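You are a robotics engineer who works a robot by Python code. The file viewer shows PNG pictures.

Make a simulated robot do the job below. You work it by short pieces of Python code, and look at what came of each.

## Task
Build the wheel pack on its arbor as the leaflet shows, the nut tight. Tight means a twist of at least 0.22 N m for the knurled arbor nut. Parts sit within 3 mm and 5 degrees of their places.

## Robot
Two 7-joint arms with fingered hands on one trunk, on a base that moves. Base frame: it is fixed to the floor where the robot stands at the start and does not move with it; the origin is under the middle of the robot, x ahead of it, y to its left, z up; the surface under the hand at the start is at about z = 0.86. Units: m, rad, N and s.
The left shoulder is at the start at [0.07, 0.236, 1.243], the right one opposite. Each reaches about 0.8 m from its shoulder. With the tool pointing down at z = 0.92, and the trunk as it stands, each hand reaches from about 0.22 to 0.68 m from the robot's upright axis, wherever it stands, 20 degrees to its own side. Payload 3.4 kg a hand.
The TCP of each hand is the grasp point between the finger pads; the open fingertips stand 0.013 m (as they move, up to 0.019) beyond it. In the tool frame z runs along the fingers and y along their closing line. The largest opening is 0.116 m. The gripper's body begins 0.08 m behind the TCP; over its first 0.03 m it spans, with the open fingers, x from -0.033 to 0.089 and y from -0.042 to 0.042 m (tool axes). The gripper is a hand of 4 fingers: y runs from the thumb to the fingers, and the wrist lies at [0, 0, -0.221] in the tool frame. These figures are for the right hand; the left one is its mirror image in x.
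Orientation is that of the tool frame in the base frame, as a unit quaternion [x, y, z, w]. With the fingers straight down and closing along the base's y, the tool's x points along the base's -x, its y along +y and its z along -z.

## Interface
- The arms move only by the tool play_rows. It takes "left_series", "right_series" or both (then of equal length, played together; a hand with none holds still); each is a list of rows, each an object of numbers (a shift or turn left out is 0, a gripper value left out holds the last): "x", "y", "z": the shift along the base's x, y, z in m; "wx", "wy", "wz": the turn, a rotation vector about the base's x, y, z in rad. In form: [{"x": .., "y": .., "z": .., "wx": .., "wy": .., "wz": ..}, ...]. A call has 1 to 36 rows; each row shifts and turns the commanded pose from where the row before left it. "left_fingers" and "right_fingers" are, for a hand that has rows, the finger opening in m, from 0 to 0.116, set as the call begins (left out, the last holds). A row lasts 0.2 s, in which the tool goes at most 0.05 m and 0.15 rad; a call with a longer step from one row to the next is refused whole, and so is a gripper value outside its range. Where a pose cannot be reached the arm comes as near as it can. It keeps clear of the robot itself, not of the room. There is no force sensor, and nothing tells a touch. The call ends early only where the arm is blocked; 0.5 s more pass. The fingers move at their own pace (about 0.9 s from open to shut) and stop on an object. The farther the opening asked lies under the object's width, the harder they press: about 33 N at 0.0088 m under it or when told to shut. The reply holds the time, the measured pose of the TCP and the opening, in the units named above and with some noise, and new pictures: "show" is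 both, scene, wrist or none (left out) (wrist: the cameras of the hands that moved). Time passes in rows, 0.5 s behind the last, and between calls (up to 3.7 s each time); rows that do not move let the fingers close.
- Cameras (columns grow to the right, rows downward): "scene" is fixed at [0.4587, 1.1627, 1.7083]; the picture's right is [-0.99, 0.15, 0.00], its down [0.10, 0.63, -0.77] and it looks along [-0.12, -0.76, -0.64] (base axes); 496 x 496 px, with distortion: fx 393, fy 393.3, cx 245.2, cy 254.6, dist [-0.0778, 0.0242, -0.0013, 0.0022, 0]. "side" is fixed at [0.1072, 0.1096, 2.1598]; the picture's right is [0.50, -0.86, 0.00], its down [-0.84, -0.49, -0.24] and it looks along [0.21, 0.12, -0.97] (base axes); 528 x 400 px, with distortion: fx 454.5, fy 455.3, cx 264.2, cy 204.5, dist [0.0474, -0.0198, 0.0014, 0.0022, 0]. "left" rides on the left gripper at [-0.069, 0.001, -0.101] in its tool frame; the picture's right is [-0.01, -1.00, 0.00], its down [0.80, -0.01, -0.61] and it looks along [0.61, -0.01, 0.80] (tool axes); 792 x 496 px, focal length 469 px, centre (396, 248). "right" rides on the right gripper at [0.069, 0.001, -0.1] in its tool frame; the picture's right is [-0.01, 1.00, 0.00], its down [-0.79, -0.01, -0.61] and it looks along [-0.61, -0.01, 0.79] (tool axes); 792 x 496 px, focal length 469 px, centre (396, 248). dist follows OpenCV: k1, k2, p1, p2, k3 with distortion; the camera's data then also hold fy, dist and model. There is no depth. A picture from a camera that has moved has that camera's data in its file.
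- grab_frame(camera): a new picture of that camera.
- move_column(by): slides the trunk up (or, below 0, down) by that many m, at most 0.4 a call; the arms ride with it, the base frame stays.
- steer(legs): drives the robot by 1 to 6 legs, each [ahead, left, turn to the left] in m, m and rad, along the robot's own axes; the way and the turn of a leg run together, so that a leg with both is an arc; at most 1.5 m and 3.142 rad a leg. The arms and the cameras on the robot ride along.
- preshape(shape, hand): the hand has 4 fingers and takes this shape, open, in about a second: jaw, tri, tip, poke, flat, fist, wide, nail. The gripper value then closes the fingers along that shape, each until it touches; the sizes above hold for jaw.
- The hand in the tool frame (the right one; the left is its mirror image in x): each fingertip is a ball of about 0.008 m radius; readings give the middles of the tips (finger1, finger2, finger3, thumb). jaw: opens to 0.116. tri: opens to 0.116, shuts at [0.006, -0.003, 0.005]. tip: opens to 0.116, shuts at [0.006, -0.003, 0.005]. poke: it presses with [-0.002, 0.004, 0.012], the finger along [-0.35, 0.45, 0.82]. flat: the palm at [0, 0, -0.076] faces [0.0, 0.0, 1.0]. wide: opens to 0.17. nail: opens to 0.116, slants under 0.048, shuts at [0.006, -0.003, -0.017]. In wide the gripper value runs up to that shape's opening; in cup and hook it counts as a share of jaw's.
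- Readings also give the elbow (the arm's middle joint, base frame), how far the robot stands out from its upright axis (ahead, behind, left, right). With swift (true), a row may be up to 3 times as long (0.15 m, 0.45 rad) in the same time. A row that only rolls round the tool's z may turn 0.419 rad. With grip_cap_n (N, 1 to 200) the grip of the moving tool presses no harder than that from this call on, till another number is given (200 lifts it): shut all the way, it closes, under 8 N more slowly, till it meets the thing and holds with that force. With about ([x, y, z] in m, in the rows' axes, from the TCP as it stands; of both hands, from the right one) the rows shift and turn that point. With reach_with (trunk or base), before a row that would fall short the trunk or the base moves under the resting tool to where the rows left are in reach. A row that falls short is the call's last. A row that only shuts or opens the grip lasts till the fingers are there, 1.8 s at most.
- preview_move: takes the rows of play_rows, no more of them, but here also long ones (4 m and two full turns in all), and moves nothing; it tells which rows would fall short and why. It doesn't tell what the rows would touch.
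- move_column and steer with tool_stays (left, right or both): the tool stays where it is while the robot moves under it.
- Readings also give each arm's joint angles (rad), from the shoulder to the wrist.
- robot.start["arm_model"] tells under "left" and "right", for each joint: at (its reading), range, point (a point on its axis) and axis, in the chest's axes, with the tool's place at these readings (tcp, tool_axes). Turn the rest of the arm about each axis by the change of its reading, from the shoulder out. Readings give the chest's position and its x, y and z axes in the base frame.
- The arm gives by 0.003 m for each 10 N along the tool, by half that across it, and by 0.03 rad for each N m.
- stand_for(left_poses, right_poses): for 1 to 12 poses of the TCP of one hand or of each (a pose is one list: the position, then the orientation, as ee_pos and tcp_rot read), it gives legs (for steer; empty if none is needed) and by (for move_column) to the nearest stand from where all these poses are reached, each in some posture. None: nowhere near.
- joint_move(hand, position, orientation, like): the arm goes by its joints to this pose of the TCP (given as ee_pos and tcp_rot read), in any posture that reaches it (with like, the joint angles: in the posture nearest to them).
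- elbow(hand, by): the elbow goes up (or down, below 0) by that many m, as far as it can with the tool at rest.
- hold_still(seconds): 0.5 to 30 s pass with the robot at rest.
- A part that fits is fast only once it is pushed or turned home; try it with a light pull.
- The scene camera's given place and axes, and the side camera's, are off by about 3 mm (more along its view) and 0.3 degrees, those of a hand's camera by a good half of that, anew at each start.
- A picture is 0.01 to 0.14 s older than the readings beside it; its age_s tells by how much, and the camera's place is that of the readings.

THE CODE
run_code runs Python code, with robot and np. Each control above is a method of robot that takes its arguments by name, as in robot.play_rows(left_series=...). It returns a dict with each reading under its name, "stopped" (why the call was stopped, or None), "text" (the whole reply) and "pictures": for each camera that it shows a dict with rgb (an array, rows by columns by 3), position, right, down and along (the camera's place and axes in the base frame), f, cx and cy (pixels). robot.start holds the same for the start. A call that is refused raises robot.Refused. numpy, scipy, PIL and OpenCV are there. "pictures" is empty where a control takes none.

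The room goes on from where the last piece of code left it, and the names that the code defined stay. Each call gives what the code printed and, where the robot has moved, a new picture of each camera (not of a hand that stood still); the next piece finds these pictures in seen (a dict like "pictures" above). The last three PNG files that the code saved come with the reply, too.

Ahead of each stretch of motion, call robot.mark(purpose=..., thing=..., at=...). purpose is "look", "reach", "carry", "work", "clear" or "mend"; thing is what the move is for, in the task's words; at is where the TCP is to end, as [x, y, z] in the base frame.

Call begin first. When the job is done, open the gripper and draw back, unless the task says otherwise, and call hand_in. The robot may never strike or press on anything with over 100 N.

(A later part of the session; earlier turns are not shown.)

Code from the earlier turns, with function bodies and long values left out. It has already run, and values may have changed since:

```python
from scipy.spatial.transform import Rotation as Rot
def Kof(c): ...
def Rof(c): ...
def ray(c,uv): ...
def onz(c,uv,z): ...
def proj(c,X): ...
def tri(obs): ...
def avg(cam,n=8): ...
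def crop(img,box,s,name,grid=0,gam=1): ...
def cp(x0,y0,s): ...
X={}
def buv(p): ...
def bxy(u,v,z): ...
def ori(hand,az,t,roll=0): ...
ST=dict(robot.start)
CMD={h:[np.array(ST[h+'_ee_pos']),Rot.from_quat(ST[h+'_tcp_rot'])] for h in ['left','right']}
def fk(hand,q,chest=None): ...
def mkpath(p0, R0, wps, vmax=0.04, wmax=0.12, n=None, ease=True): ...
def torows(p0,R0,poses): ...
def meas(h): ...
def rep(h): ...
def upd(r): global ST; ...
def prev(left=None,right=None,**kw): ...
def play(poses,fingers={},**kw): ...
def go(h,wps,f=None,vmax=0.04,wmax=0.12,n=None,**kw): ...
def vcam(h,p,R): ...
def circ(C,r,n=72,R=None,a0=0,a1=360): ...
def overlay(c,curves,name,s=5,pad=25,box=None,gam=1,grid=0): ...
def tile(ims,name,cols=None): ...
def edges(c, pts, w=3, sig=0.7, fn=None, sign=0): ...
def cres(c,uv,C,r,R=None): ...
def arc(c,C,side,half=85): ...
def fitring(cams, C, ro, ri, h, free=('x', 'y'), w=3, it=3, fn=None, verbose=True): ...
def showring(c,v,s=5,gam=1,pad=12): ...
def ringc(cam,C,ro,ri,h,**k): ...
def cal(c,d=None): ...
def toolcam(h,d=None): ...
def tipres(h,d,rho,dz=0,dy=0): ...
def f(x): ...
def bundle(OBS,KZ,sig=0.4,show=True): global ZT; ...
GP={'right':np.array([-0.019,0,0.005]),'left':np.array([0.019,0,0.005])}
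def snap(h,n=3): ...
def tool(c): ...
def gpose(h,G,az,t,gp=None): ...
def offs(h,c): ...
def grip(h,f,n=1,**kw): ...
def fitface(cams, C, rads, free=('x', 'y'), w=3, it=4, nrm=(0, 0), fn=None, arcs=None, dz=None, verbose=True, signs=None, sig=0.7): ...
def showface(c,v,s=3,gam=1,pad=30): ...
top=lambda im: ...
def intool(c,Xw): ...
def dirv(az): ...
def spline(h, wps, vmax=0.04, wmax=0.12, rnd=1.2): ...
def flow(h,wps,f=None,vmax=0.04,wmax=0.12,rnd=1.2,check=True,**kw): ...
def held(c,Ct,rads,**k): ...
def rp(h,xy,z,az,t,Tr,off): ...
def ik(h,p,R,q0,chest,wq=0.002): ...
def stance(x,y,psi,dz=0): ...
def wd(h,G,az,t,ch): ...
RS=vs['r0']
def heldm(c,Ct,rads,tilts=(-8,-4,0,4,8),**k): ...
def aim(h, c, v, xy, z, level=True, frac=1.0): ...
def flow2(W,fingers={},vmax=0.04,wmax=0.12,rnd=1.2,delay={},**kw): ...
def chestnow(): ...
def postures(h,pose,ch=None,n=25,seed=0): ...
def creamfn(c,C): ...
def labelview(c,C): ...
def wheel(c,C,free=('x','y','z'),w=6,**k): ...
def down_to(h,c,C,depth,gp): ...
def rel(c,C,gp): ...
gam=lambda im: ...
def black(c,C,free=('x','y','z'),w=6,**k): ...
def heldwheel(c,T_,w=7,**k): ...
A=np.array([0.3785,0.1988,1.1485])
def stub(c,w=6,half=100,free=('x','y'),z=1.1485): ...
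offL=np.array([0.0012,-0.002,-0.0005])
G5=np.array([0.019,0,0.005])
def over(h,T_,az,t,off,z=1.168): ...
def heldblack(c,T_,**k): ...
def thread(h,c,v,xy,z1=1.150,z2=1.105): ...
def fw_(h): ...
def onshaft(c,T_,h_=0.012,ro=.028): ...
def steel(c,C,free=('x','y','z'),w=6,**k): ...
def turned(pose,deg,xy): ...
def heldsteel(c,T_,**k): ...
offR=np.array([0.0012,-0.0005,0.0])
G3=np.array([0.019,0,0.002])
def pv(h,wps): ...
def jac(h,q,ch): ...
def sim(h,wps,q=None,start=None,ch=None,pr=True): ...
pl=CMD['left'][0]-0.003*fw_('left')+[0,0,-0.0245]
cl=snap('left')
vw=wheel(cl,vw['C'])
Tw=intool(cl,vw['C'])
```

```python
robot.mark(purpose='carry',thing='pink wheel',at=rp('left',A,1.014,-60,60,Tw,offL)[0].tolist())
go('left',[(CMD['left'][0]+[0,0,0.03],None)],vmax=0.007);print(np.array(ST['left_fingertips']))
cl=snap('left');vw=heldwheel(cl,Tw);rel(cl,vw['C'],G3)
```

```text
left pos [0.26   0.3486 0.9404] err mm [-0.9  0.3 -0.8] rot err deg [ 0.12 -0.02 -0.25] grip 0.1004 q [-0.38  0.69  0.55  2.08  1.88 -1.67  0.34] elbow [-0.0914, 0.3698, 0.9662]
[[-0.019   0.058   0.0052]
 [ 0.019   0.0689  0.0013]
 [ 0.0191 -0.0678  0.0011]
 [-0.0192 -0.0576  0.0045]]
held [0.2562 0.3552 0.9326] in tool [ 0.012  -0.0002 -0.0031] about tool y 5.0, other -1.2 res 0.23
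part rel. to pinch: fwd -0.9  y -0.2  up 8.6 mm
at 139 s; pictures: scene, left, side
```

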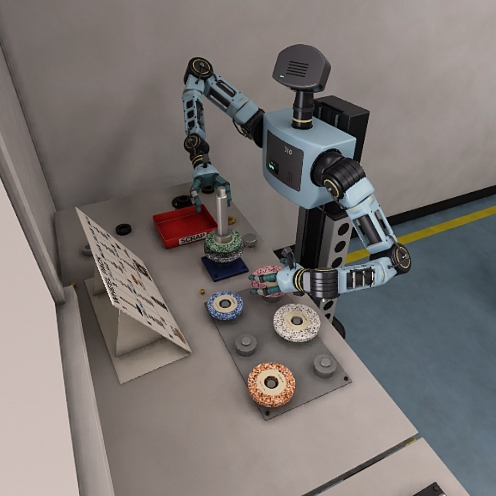

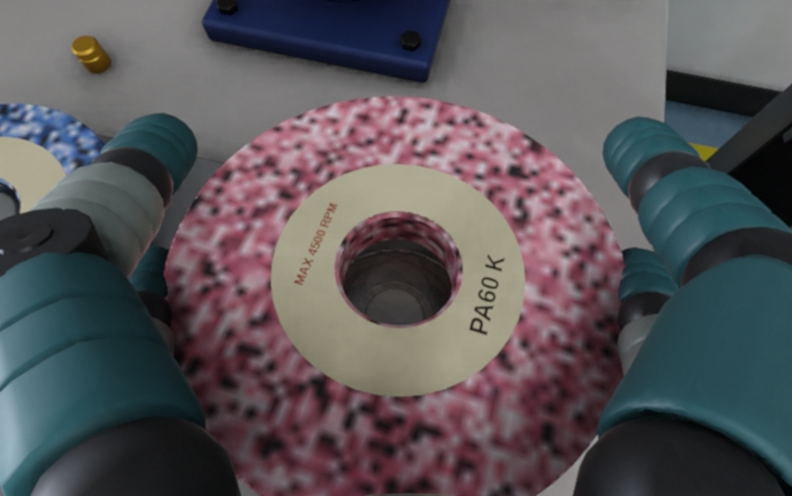

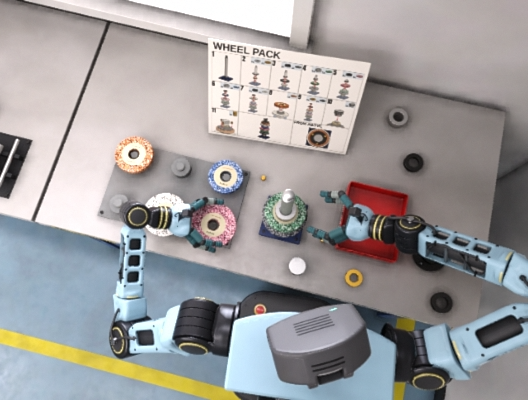

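```python
z0=ST['chest position'][2]
r=upd(robot.move_column(by=0.08));print(ST['chest position'])
for h in CMD: CMD[h][0]=CMD[h][0]+[0,0,0.08];rep(h)
cl=snap('left');offs('left',cl);vw=heldwheel(cl,vw['T']);rel(cl,vw['C'],G3);cr=snap('right');offs('right',cr)
for S_,azS,E_,azE in [([0.62,-0.08,1.15],62,[0.69,-0.08,1.01],50),([0.66,-0.14,1.12],50,[0.69,-0.08,1.01],50),([0.56,0.0,1.15],75,[0.69,-0.08,1.01],50)]:
    q,st=sim('right',[gpose('right',S_,azS,62)])
    q1,e=ik('right',*gpose('right',E_,azE,62),np.array([0.15,0.7,-0.2,1.8,1.1,-0.75,1.2]),chestnow());print(np.round(q1,2))
    print([np.round(fk('right',q+(q1-q)*s,chestnow())[0],2).tolist() for s in np.linspace(0,1,7)])
```

```text
[0.0533, -0.0228, 1.2443]
left pos [0.2599 0.348  1.0214] err mm [-1.  -0.3  0.2] rot err deg [ 0.12 -0.02 -0.25] grip 0.1003 q [-0.38  0.68  0.55  2.08  1.88 -1.68  0.34] elbow [-0.0928, 0.3698, 1.0434]
right pos [0.4003 0.1118 1.1298] err mm [ 3.1 -2.6  0.7] rot err deg [-0.02 -0.01 -0.06] grip 0.0808 q [-0.6   2.34  0.52  2.41  0.81  0.18  2.53] elbow [0.402, -0.3394, 1.3937]
left true-cmd mm [-0.  -0.7 -0.3] deg [ 0.12 -0.07 -0.11]
held [0.2555 0.3539 1.0105] in tool [ 0.0131 -0.0016 -0.0018] about tool y 5.8, other -2.1 res 0.25
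part rel. to pinch: fwd -0.4  y -1.6  up 7.0 mm
right true-cmd mm [ 2.3 -2.4 -0.1] deg [ 0.05  0.04 -0.07]
[ 0.622 -0.076  1.169] [-0.02  2.35 -0.28  2.15  0.78  0.37  2.75] err 0.0001 elbow [ 0.31 -0.39  1.43]
[ 0.06  0.82  0.01  1.92  1.14 -0.82  1.28]
[[0.62, -0.08, 1.17], [0.66, -0.08, 1.18], [0.69, -0.1, 1.17], [0.71, -0.11, 1.15], [0.72, -0.11, 1.11], [0.72, -0.1, 1.07], [0.69, -0.08, 1.03]]
[ 0.663 -0.137  1.139] [ 0.03  2.21 -0.41  2.1   0.82  0.23  2.66] err 0.0001 elbow [ 0.31 -0.42  1.4 ]
[ 0.06  0.82  0.01  1.92  1.14 -0.82  1.28]
[[0.66, -0.14, 1.14], [0.69, -0.13, 1.13], [0.7, -0.12, 1.12], [0.72, -0.12, 1.11], [0.72, -0.11, 1.08], [0.71, -0.1, 1.06], [0.69, -0.08, 1.03]]
[0.561 0.004 1.169] [-0.15  2.36 -0.03  2.23  0.77  0.36  2.74] err 0.0001 elbow [ 0.33 -0.38  1.43]
[ 0.06  0.82  0.01  1.92  1.14 -0.82  1.28]
[[0.56, 0.0, 1.17], [0.62, -0.02, 1.19], [0.67, -0.06, 1.2], [0.7, -0.09, 1.18], [0.72, -0.11, 1.13], [0.72, -0.11, 1.08], [0.69, -0.08, 1.03]]
at 141 s; pictures: scene, right, left, side
```

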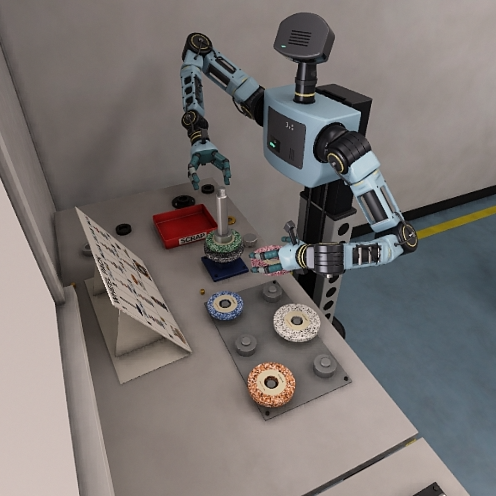

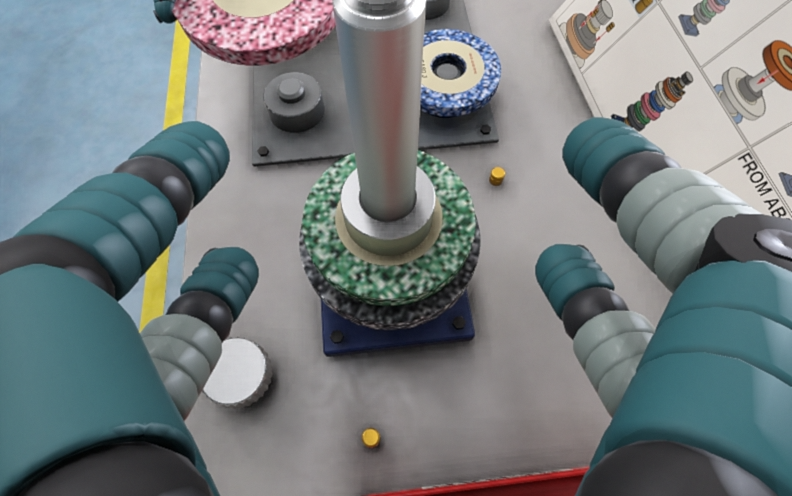

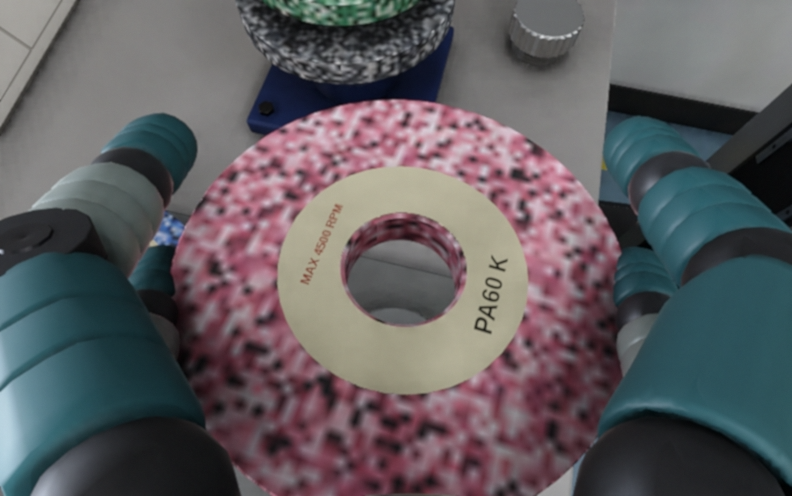

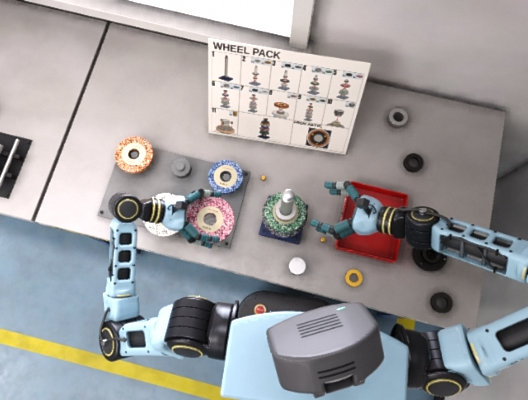

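```python
def smoothpath(h,wps,n,rnd=1.0):
    # minimum-jerk-like timing along the rounded path
    ps=[tuple(CMD[h])]+spline(h,wps,0.004,0.015,rnd*8)
    D=np.array([np.r_[p,R.as_quat()] for p,R in ps])
    for i in range(1,len(D)):
        if D[i,3:]@D[i-1,3:]<0:D[i,3:]*=-1
    u=np.arange(1,n+1)/n;s=(u-np.sin(2*np.pi*u)/(2*np.pi)*0.9)*(len(D)-1)
    O=np.stack([np.interp(s,np.arange(len(D)),D[:,j]) for j in range(7)],1)
    return [(o[:3],Rot.from_quat(o[3:])) for o in O]
AL=A+[0.001,-0.0005,0]
W=[aim('left',cl,vw,xy_,z) for xy_,z in [((0.272,0.333),1.14),((0.32,0.27),1.195),(AL,1.196),(AL,1.174)]]
pv('left',W+[aim('left',cl,vw,AL,z) for z in(1.1,1.01)])
robot.mark(purpose='carry',thing='pink wheel',at=aim('left',cl,vw,AL,1.014)[0].tolist())
play({'left':smoothpath('left',W,20),'right':spline('right',[gpose('right',[0.62,-0.08,1.15],62,62)],0.03,0.1)})
cl=snap('left');offs('left',cl);print(np.array(ST['left_fingertips']))
vw=heldwheel(cl,vw['T']);rel(cl,vw['C'],G3);s_=stub(cl)
tile([overlay(cl,vw['curves'](cl)+s_['curves'](cl)+[circ(A,RS)],None,3,pad=10)],'a.png')
```

```text
left every row is in reach
left pos [0.3855 0.1926 1.1853] err mm [ 0.8 -1.2 -0.1] rot err deg [-0.03  0.19 -0.13] grip 0.1003 q [ 0.54  0.95 -0.28  2.25  1.93 -1.15  1.08] elbow [0.0449, 0.4633, 1.1165]
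right pos [ 0.6245 -0.0788  1.1701] err mm [ 2.4 -2.8  1. ] rot err deg [ 0.17 -0.2   0.12] grip 0.0808 q [ 0.01  2.35 -0.3   2.15  0.76  0.38  2.77] elbow [0.3088, -0.3931, 1.4308]
left true-cmd mm [ 2.2 -1.9 -2.2] deg [0.15 0.1  0.01]
[[-0.019   0.058   0.0052]
 [ 0.019   0.0668  0.0026]
 [ 0.0191 -0.0678  0.0011]
 [-0.0192 -0.0576  0.0045]]
held [0.3821 0.1964 1.1715] in tool [ 0.0133 -0.0015 -0.0008] about tool y 2.0, other 0.3 res 0.25
part rel. to pinch: fwd -0.2  y -1.5  up 6.4 mm
[0.3798 0.1989 1.1485] tilt deg [0. 0.] {} res 0.48 60
at 145 s; pictures: scene, right, left, side, a.png
```

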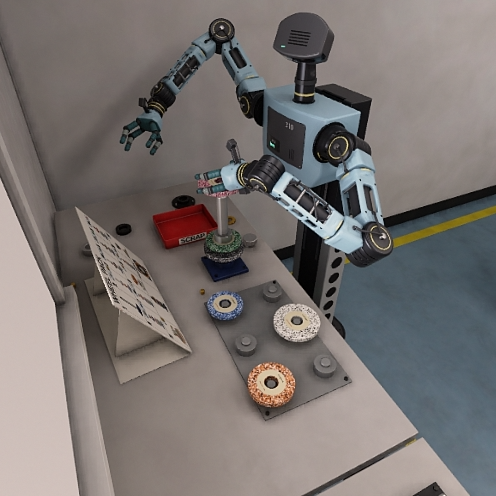

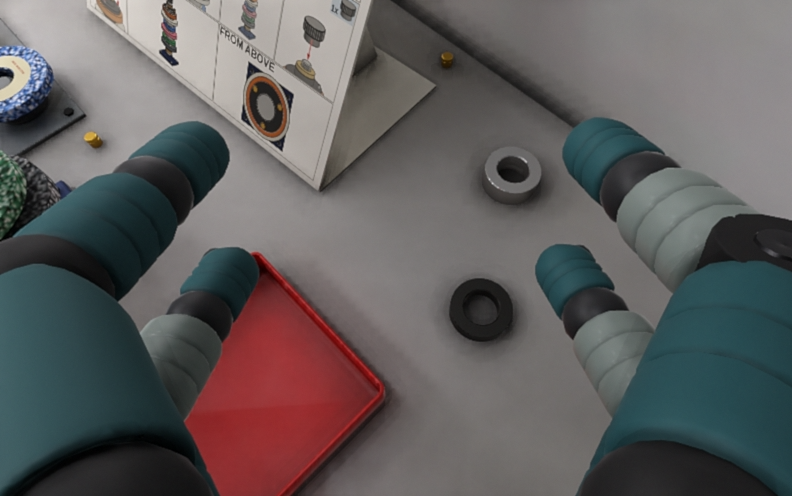

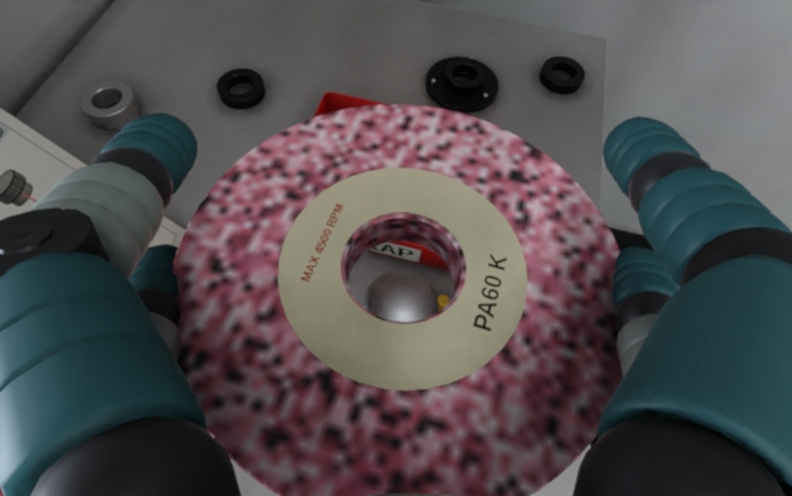

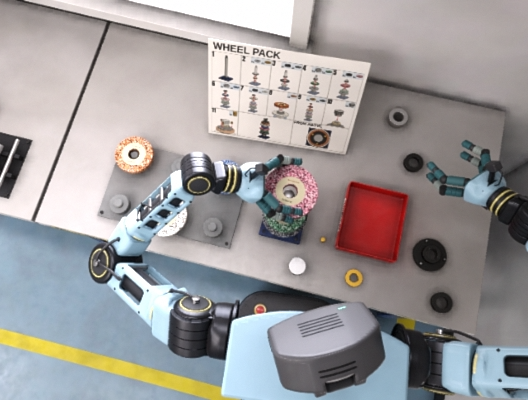

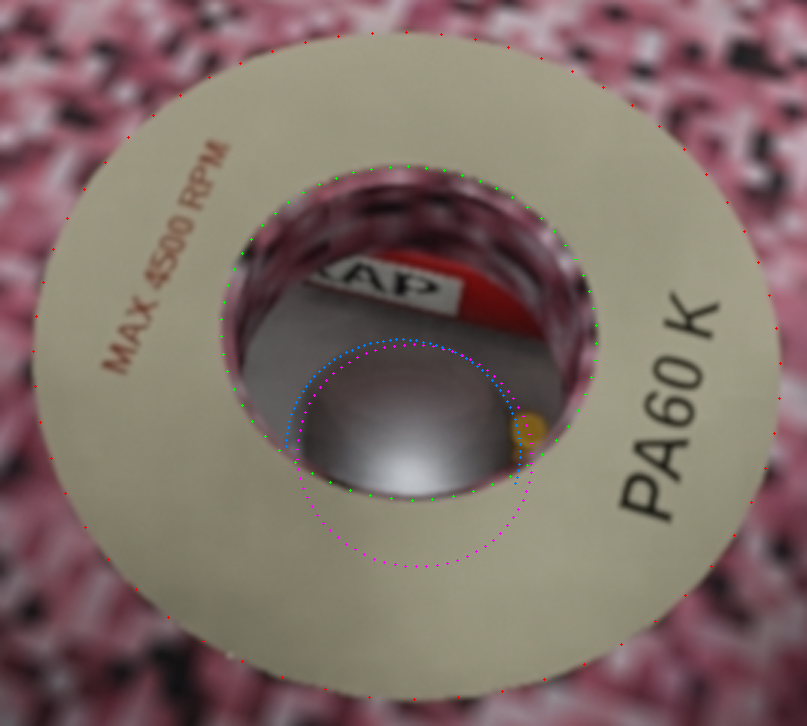

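```python
xy=s_['C'][:2]
go('left',[aim('left',cl,vw,xy,1.167),aim('left',cl,vw,xy,1.149)],vmax=0.008,wmax=0.03)
cl=snap('left');offs('left',cl)
vw=heldwheel(cl,vw['T']);rel(cl,vw['C'],G3);s_=stub(cl)
tile([overlay(cl,vw['curves'](cl)+s_['curves'](cl),None,3,pad=10)],'a.png')
```

```text
left pos [0.3827 0.195  1.1631] err mm [ 0.5 -1.7  0. ] rot err deg [-0.09 -0.24 -0.05] grip 0.1005 q [ 0.39  0.96 -0.22  2.27  1.93 -1.09  0.97] elbow [0.0237, 0.4585, 1.1045]
left true-cmd mm [ 1.1 -2.1 -1.1] deg [-0.1  -0.2   0.04]
held [0.3789 0.1982 1.1499] in tool [ 0.0133 -0.0016 -0.0005] about tool y 0.2, other -0.1 res 0.24
part rel. to pinch: fwd -0.2  y -1.6  up 6.2 mm
[0.3804 0.1983 1.1485] tilt deg [0. 0.] {} res 0.12 60
at 147 s; pictures: scene, left, side, a.png
```

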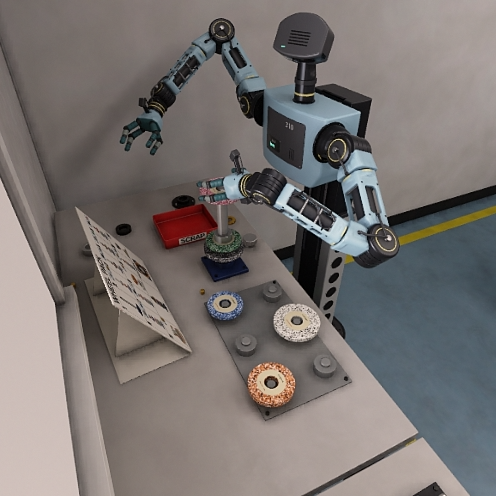

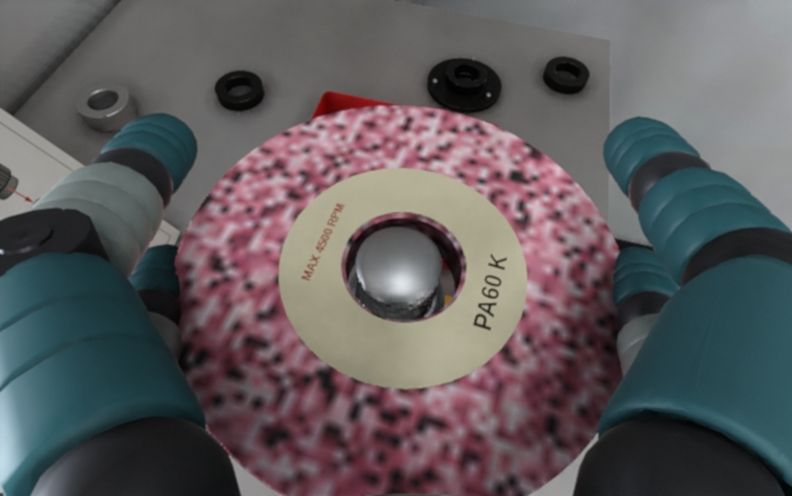

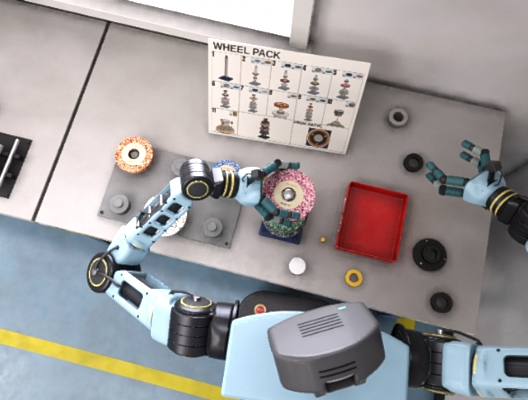

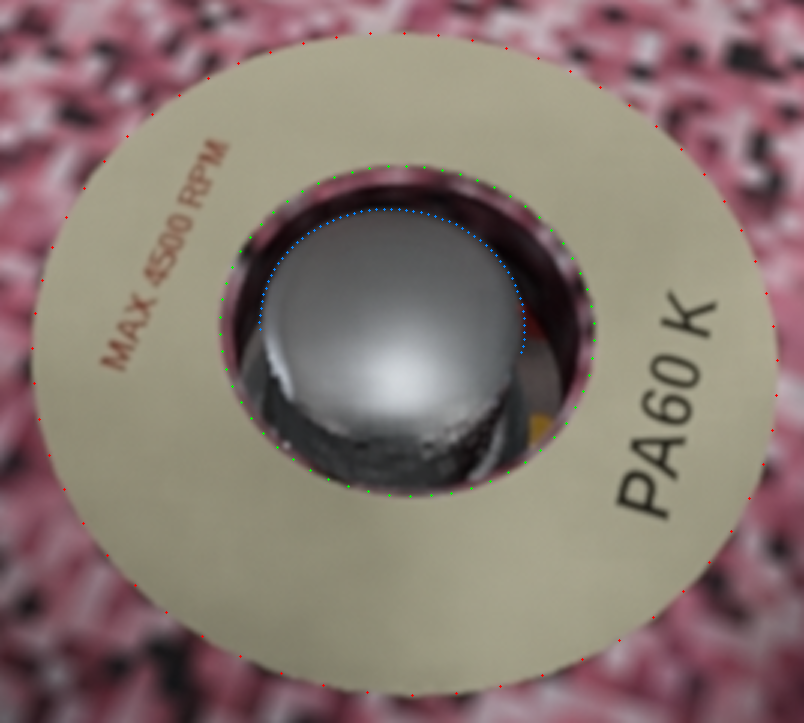

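```python
xy=s_['C'][:2]
play({'left':thread('left',cl,vw,xy,1.145,1.105)})
cl=snap('left');vw2=heldwheel(cl,vw['T'],arcs=[('near',130),('near',70)],tilts=(-3,0,3))
assert np.linalg.norm(vw2['T']-vw['T'])<0.003 and vw2['res']<0.4
flow('left',[(CMD['left'][0]+[0,0,1.0140-vw2['z']],None)],vmax=0.018)
cl=snap('left');v1_=heldwheel(cl,vw2['T'],arcs=[('near',120),('near',70)],tilts=(0,))
robot.mark(purpose='clear',thing='pink wheel',at=(CMD['left'][0]-0.09*dirv(-60)+[0,0,0.02]).tolist())
grip('left',0.15,n=3)
cl=snap('left');v2_=heldwheel(cl,v1_['T'],arcs=[('near',120),('near',70)],tilts=(0,))
pose=gpose('right',[0.70,-0.072,0.99],50,62)
q1,e=ik('right',*pose,np.array([0.15,0.62,-0.15,1.8,1.1,-0.75,1.2]),chestnow());print(np.round(q1,2),e,fk('right',q1,chestnow())[2][3])
robot.mark(purpose='reach',thing='black spacer',at=gpose('right',X['black1'],50,62)[0].tolist())
r=upd(robot.joint_move(hand='right',position=pose[0].tolist(),orientation=pose[1].as_quat().tolist(),like=q1.tolist()))
CMD['right']=list(pose);rep('right');cr=snap('right');offs('right',cr)
vb=black(cr,X['black1'])
```

```text
left pos [0.3827 0.1963 1.1188] err mm [-1.  -0.5  0.6] rot err deg [ 0.08 -0.22 -0.05] grip 0.1005 q [ 0.26  0.95 -0.24  2.25  1.89 -1.05  0.84] elbow [0.0081, 0.449, 1.0895]
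held [0.3791 0.1978 1.106 ] in tool [ 0.0133 -0.0018 -0.0002] about tool y 1.0, other 0.0 res 0.23
left pos [0.3836 0.1958 1.0259] err mm [-0.1 -1.  -0.3] rot err deg [-0.06 -0.14 -0.02] grip 0.1003 q [ 0.07  0.89 -0.3   2.15  1.83 -1.    0.58] elbow [-0.0162, 0.4263, 1.0663]
held [0.38   0.1983 1.0134] in tool [ 0.0133 -0.0018  0.0002] about tool y 0.8, other -0.3 res 0.25
left pos [0.3817 0.197  1.0258] err mm [-2.   0.2 -0.4] rot err deg [-0.06 -0.14 -0.02] grip 0.1501 q [ 0.06  0.89 -0.3   2.14  1.84 -1.    0.57] elbow [-0.0174, 0.4236, 1.0664]
[[-0.0182  0.0833 -0.0056]
 [ 0.0187  0.0821 -0.0059]
 [ 0.0194 -0.0832 -0.0053]
 [-0.0189 -0.0825 -0.0058]]
held [0.3789 0.1987 1.012 ] in tool [ 0.0129 -0.0016  0.0012] about tool y -0.0, other -0.2 res 0.25
[ 0.1   0.75 -0.02  1.85  1.11 -0.82  1.22] 4.4486201295420695e-06 [ 0.3222 -0.3712  1.046 ]
right pos [ 0.7043 -0.0688  1.0092] err mm [ 1.4 -0.3  0.1] rot err deg [-0.21  0.34 -0.08] grip 0.081 q [ 0.09  0.74 -0.01  1.86  1.11 -0.83  1.22] elbow [0.3227, -0.37, 1.0476]
right true-cmd mm [-1.2 -0.6 -0.2] deg [-0.17  0.12  0.16]
[ 0.7241 -0.0486  0.8741] tilt deg [0. 0.] {} res 0.05 120
at 157 s; pictures: scene, right, left, side
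```

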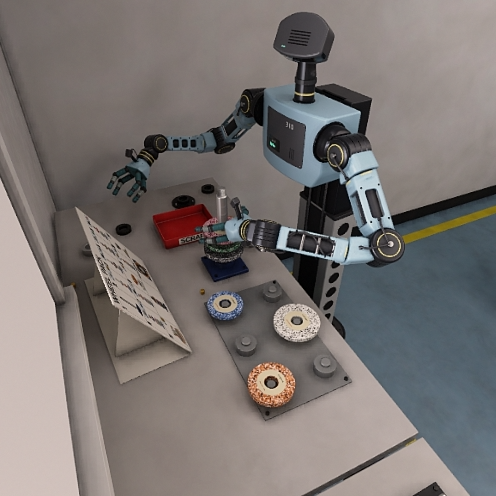

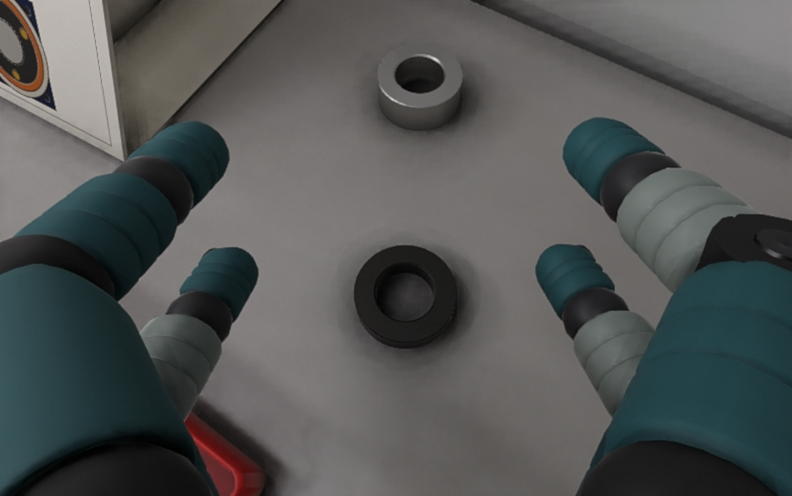

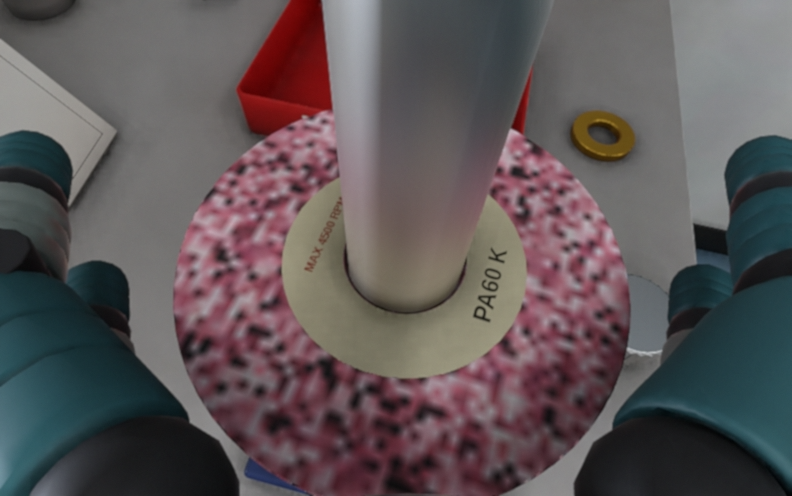

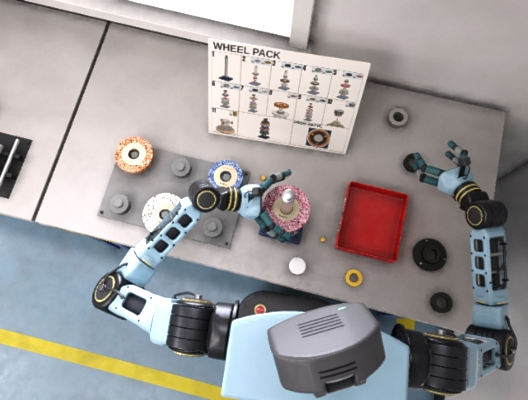

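```python
X['blue']=np.array([0.3995,0.404,0.902])
robot.mark(purpose='reach',thing='black spacer (right hand) and blue wheel (left hand)',at=gpose('right',X['black1'],50,62)[0].tolist())
g=down_to('right',cr,vb['C'],0.005,GP['right'])
flow2({'left':[gpose('left',[0.338,0.285,1.03],-60,64,G5),rp('left',X['blue']+[-0.01,-0.01,0],0.98,-60,60,G5,offL),rp('left',X['blue'],0.931,-60,60,G5,offL)],
       'right':[(g[0]+[0,0,0.035],None),g]},{'right':0.078},vmax=0.03,wmax=0.1,rnd=0.8)
cl=snap('left');cr=snap('right');offs('right',cr);offs('left',cl)
vb=black(cr,vb['C']);rel(cr,vb['C'],GP['right']);vw=wheel(cl,X['blue'],w=8)
```

```text
left pos [0.4012 0.4015 0.9501] err mm [ 0.3 -0.  -0.4] rot err deg [-0.43 -0.06 -0.4 ] grip 0.1501 q [ 0.33  0.88 -0.28  1.38  1.96 -1.43  0.07] elbow [0.029, 0.4425, 1.0831]
right pos [ 0.7288 -0.0449  0.8879] err mm [ 0.5 -0.4 -0.6] rot err deg [-0.15  0.3   0.11] grip 0.0791 q [ 0.18  0.57 -0.18  1.47  1.2  -0.61  0.86] elbow [0.3246, -0.3229, 1.0207]
right true-cmd mm [-0.3  0.3 -0.3] deg [-0.13  0.24  0.16]
left true-cmd mm [-0.2 -0.8 -1.5] deg [-0.26 -0.1  -0.28]
[ 0.7247 -0.0488  0.8752] tilt deg [0. 0.] {} res 0.03 119
part rel. to pinch: fwd -1.0  y 0.4  up 6.2 mm
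[0.3993 0.404  0.9003] tilt deg [0. 0.] {} res 0.54 120
at 159 s; pictures: scene, right, left, side
```

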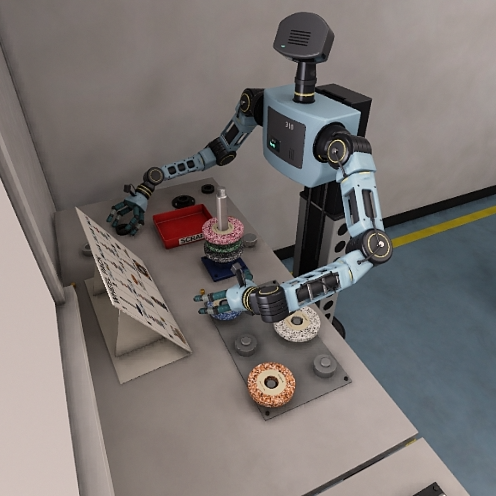

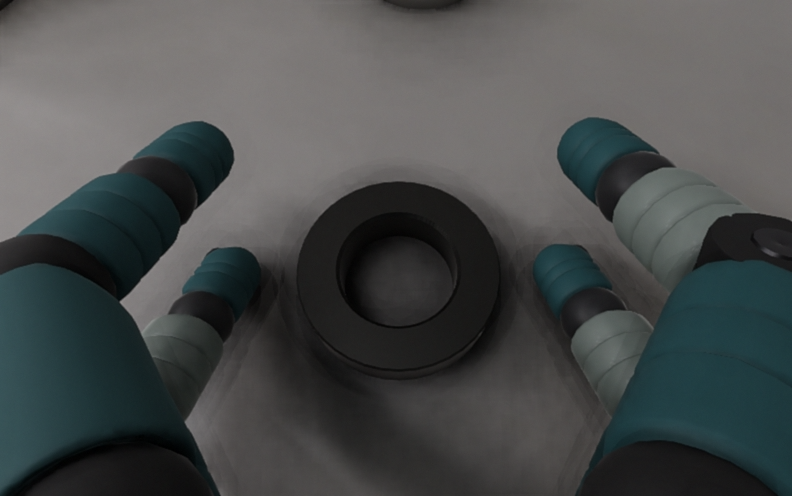

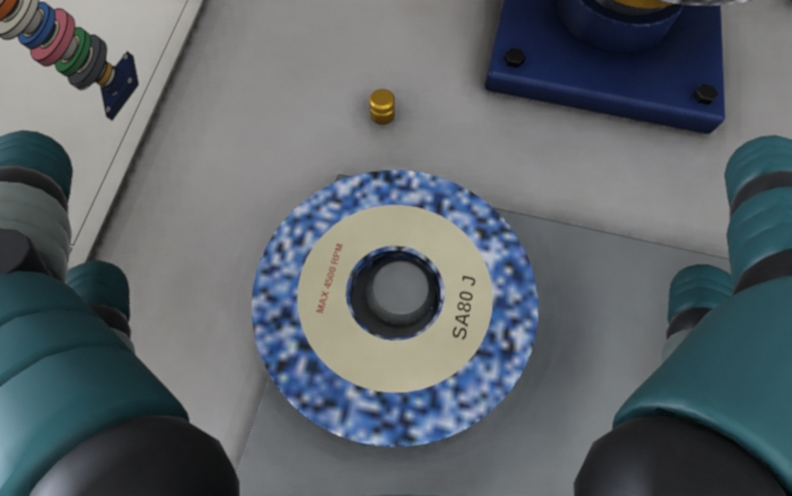

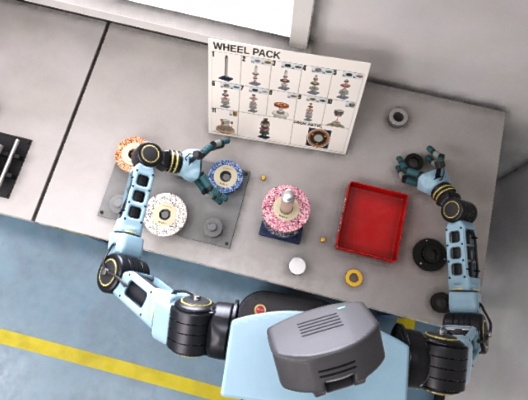

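```python
vw=wheel(cl,vw['C'],w=3)
play({'right':[(CMD['right'][0]-0.0005*fw_('right'),CMD['right'][1])],'left':mkpath(*CMD['left'],[down_to('left',cl,vw['C']+0.0022*fw_('left'),0.0098,G5)],vmax=0.008)},{'right':0.036,'left':0.118})
cl=snap('left');cr=snap('right')
vb=black(cr,vb['C']);rel(cr,vb['C'],GP['right']);Tb=intool(cr,vb['C']);vw=wheel(cl,vw['C']);rel(cl,vw['C'],G5);print(np.array(ST['right_fingertips']))
robot.mark(purpose='carry',thing='black spacer (right hand); the left hand pinches the blue wheel',at=rp('right',A,1.026,100,62,Tb,offR)[0].tolist())
g=down_to('left',cl,vw['C']+0.0022*fw_('left'),0.0098,G5)
play({'right':[tuple(CMD['right'])]+mkpath(*CMD['right'],[(CMD['right'][0]+[0,0,0.03],None)],vmax=0.008),'left':[g]},{'left':0.076})
cl=snap('left');cr=snap('right')
vb=heldblack(cr,Tb);rel(cr,vb['C'],GP['right']);vw=wheel(cl,vw['C']);rel(cl,vw['C'],G5);print(np.array(ST['left_fingertips']))
```

```text
[0.3994 0.404  0.9003] tilt deg [0. 0.] {} res 0.6 120
right pos [ 0.7268 -0.0459  0.8886] err mm [-1.1 -1.   0.1] rot err deg [-0.15  0.3   0.11] grip 0.0392 q [ 0.17  0.57 -0.18  1.48  1.2  -0.61  0.86] elbow [0.3227, -0.3231, 1.0218]
left pos [0.4028 0.3991 0.9115] err mm [-0.4  0.6  0.6] rot err deg [-0.22 -0.01 -0.42] grip 0.1174 q [ 0.33  0.81 -0.32  1.28  1.92 -1.41 -0.02] elbow [0.0344, 0.4307, 1.0703]
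[ 0.7244 -0.0484  0.8745] tilt deg [0. 0.] {} res 0.12 120
part rel. to pinch: fwd 0.8  y 0.1  up 5.3 mm
[0.4008 0.4042 0.9014] tilt deg [0. 0.] {} res 0.73 120
part rel. to pinch: fwd -2.0  y -0.3  up 10.2 mm
[[ 0.0188  0.026   0.0042]
 [-0.0191  0.0337  0.006 ]
 [-0.019  -0.0331  0.0061]
 [ 0.0192 -0.0267  0.0051]]
right pos [ 0.7279 -0.045   0.9179] err mm [-0.  -0.1 -0.6] rot err deg [-0.15  0.3   0.11] grip 0.0388 q [ 0.17  0.6  -0.16  1.56  1.14 -0.66  0.98] elbow [0.325, -0.3302, 1.0222]
left pos [0.4028 0.3979 0.9109] err mm [-0.3 -0.3 -0.4] rot err deg [-0.3   0.04 -0.47] grip 0.0789 q [ 0.33  0.81 -0.32  1.29  1.92 -1.41 -0.01] elbow [0.0345, 0.4335, 1.0706]
held [ 0.7235 -0.0485  0.9042] in tool [-0.0141 -0.0002  0.0029] about tool y 0.1, other -0.3 res 0.06
part rel. to pinch: fwd 0.5  y -0.2  up 5.3 mm
[0.4003 0.4039 0.9004] tilt deg [0. 0.] {} res 0.63 120
part rel. to pinch: fwd -3.0  y 0.3  up 10.1 mm
[[-0.0188  0.0466  0.0055]
 [ 0.0193  0.0532  0.0038]
 [ 0.0189 -0.0537  0.004 ]
 [-0.0184 -0.0447  0.0052]]
at 165 s; pictures: scene, right, left, side
```

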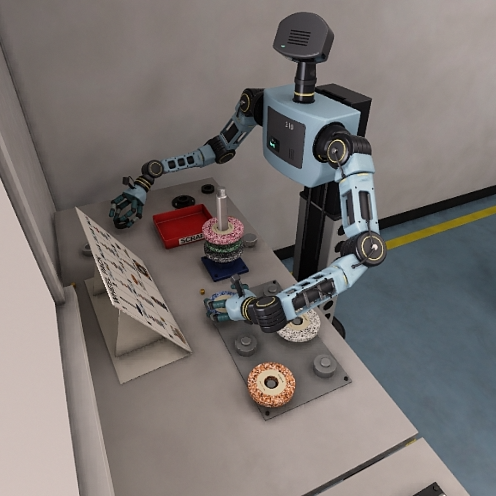

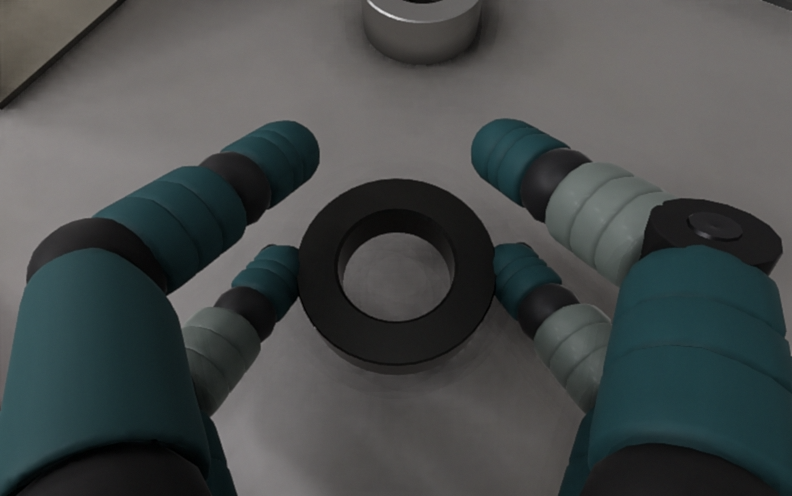

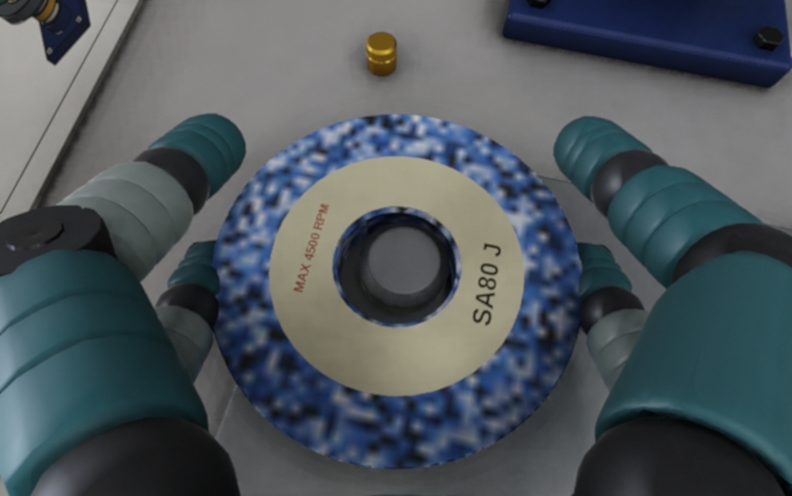

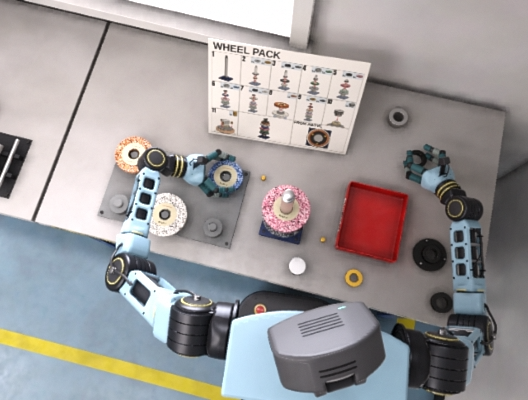

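```python
Tb=vb['T'];offR=np.array([-0.0002,-0.0003,-0.0003])
WR=[rp('right',[0.62,0.025],1.05,62,62,Tb,offR),rp('right',[0.47,0.16],1.185,86,62,Tb,offR)]+over('right',Tb,100,62,offR)
if pv('right',WR+[rp('right',A,z,100,62,Tb,offR) for z in(1.1,1.02)]):
    flow('right',WR,vmax=0.036,wmax=0.11,rnd=0.9)
    cr=snap('right');offs('right',cr);vb=heldblack(cr,Tb);s_=stub(cr)
    v_=fitface([labelview(cl,vw['C'])],vw['C'],[.034,.0172],free=('x','y','z','r1','a','b'),w=3)
    tile([overlay(cr,vb['curves'](cr)+s_['curves'](cr)+[circ(A,RS)],None,4,pad=10,gam=0.7),showface(cl,v_,3,pad=10)],'a.png')
```

```text
right every row is in reach
right pos [0.3772 0.2048 1.1805] err mm [-1.   1.7 -1.6] rot err deg [-0.19 -0.07  0.01] grip 0.0385 q [ 0.75  0.29 -0.65  2.23  1.11 -1.36  1.56] elbow [0.4171, -0.1985, 1.064]
right true-cmd mm [-2.5  1.3 -0.2] deg [-0.27 -0.05  0.05]
held [0.3762 0.2008 1.1676] in tool [-0.0144 -0.0002  0.0036] about tool y 0.7, other 0.6 res 0.26
[0.3773 0.1989 1.1485] tilt deg [0. 0.] {} res 0.32 60
[0.4003 0.4039 0.9006] tilt deg [0.5 0.2] {'r1': 0.0176} res 0.24 120
at 169 s; pictures: scene, right, side, a.png
```

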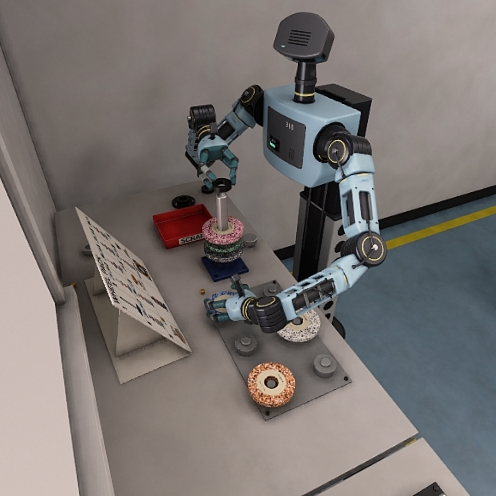

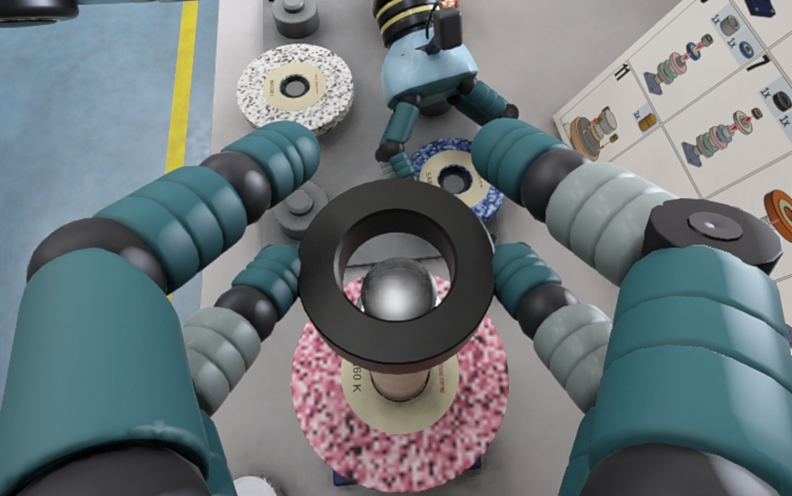

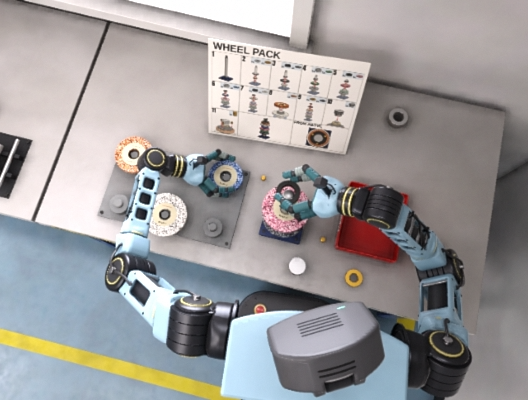

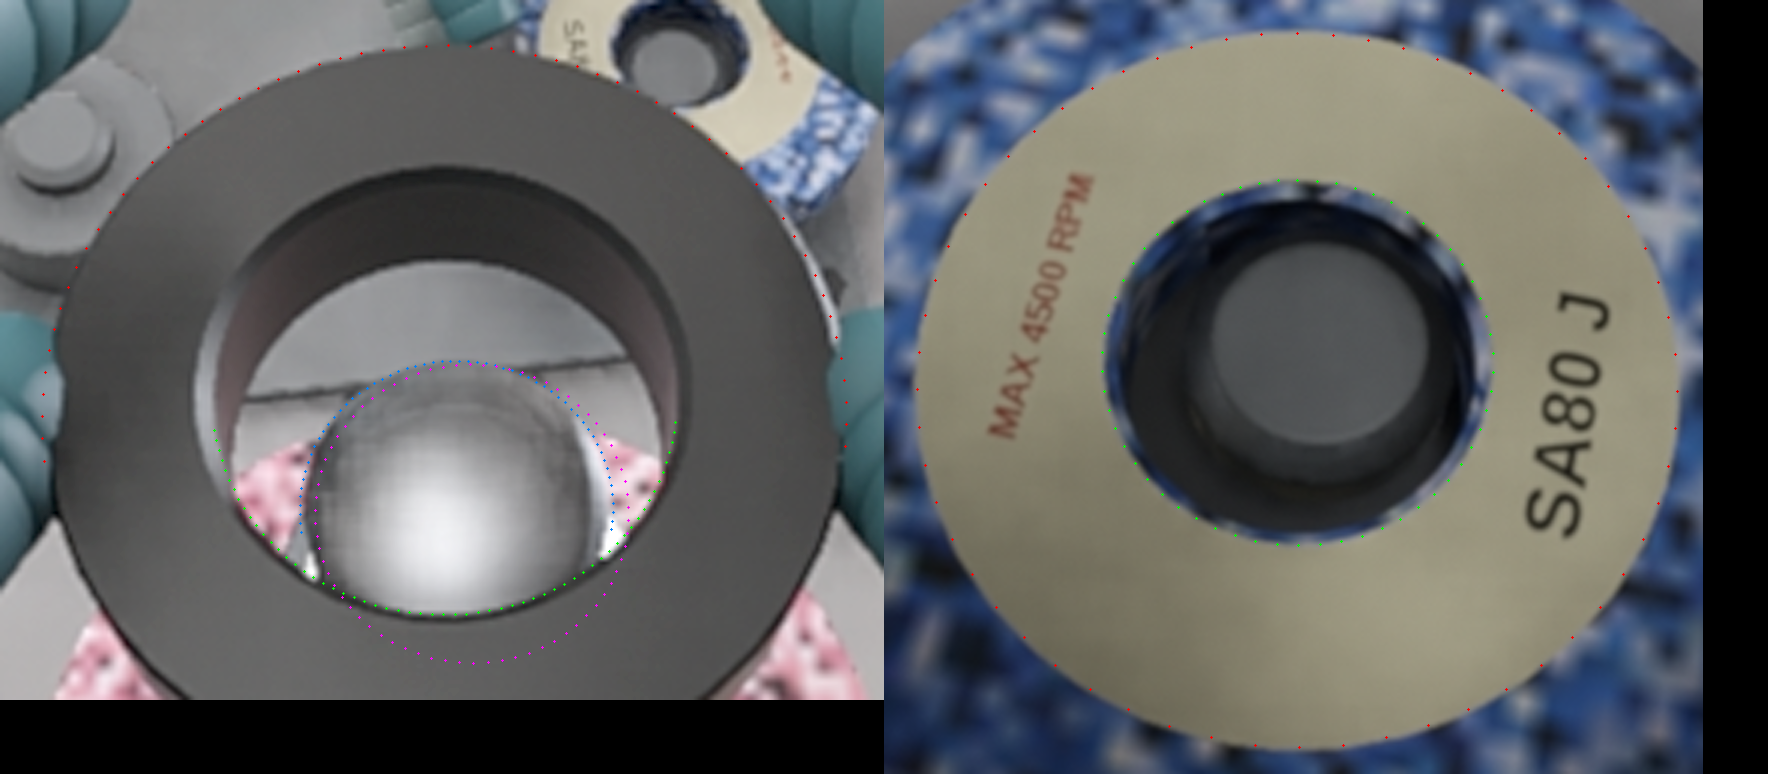

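```python
xy=s_['C'][:2]
play({'right':thread('right',cr,vb,xy)})
cr=snap('right');vb2=onshaft(cr,vb['T'])
assert np.linalg.norm(vb2['T']-vb['T'])<0.003
flow('right',[(CMD['right'][0]+[0,0,1.0270-1.105],None)],vmax=0.018)
cr=snap('right');vb2=onshaft(cr,vb['T'])
def heldwheel(c,T_,w=7,r1=.0172,**k):
    p,R=tool(c);return heldm(labelview(c,p+R.apply(T_)),T_,[.034,r1],w=w,**k)
Tw=intool(cl,v_['C'])
robot.mark(purpose='carry',thing='blue wheel (left hand); the right hand lets the spacer go',at=rp('left',A,1.04,-60,60,Tw,offL)[0].tolist())
play({'right':[tuple(CMD['right'])],'left':mkpath(*CMD['left'],[(CMD['left'][0]+[0,0,0.035],None)],vmax=0.007)},{'right':0.08})
print(np.array(ST['left_fingertips']),np.array(ST['right_fingertips']))
cl=snap('left');vw=heldwheel(cl,Tw,r1=.0176);rel(cl,vw['C'],G5)
cr=snap('right');vb2=onshaft(cr,vb['T'])
```

```text
right pos [0.3779 0.2015 1.1181] err mm [-1.2  0.1 -1.4] rot err deg [ 0.13  0.07 -0.07] grip 0.0385 q [ 0.58  0.37 -0.7   2.25  1.04 -1.23  1.43] elbow [0.3875, -0.2326, 1.0361]
on shaft [0.3781 0.1984 1.1038] [-0.0151  0.0001  0.0041] 0.27
right pos [0.379  0.2032 1.0427] err mm [-0.1  1.8  1.2] rot err deg [0.05 0.28 0.06] grip 0.0385 q [ 0.41  0.44 -0.76  2.18  1.   -1.05  1.26] elbow [0.3524, -0.2609, 1.019]
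on shaft [0.3786 0.1987 1.0287] [-0.0136 -0.0005  0.003 ] 0.46
right pos [0.3793 0.2022 1.0413] err mm [ 0.2  0.8 -0.2] rot err deg [ 0.06  0.14 -0.02] grip 0.0796 q [ 0.41  0.44 -0.76  2.18  1.   -1.05  1.26] elbow [0.3524, -0.2609, 1.019]
left pos [0.4024 0.4    0.9448] err mm [-0.7  1.8 -1.5] rot err deg [-0.34  0.01 -0.17] grip 0.0795 q [ 0.32  0.86 -0.28  1.38  1.94 -1.42  0.07] elbow [0.0291, 0.4415, 1.0773]
[[-0.0188  0.0466  0.0055]
 [ 0.0192  0.052   0.0036]
 [ 0.0189 -0.0537  0.004 ]
 [-0.0184 -0.0447  0.0052]] [[ 0.0193  0.0473  0.0053]
 [-0.0195  0.0472  0.0051]
 [-0.0182 -0.0476  0.0046]
 [ 0.0191 -0.048   0.0052]]
held [0.4013 0.4055 0.9356] in tool [ 0.0117  0.0001 -0.0024] about tool y 0.3, other -0.3 res 0.24
part rel. to pinch: fwd -2.8  y 0.1  up 10.0 mm
on shaft [0.3787 0.1984 1.0287] [-0.0124 -0.0005  0.0027] 0.47
at 175 s; pictures: scene, right, left, side
```

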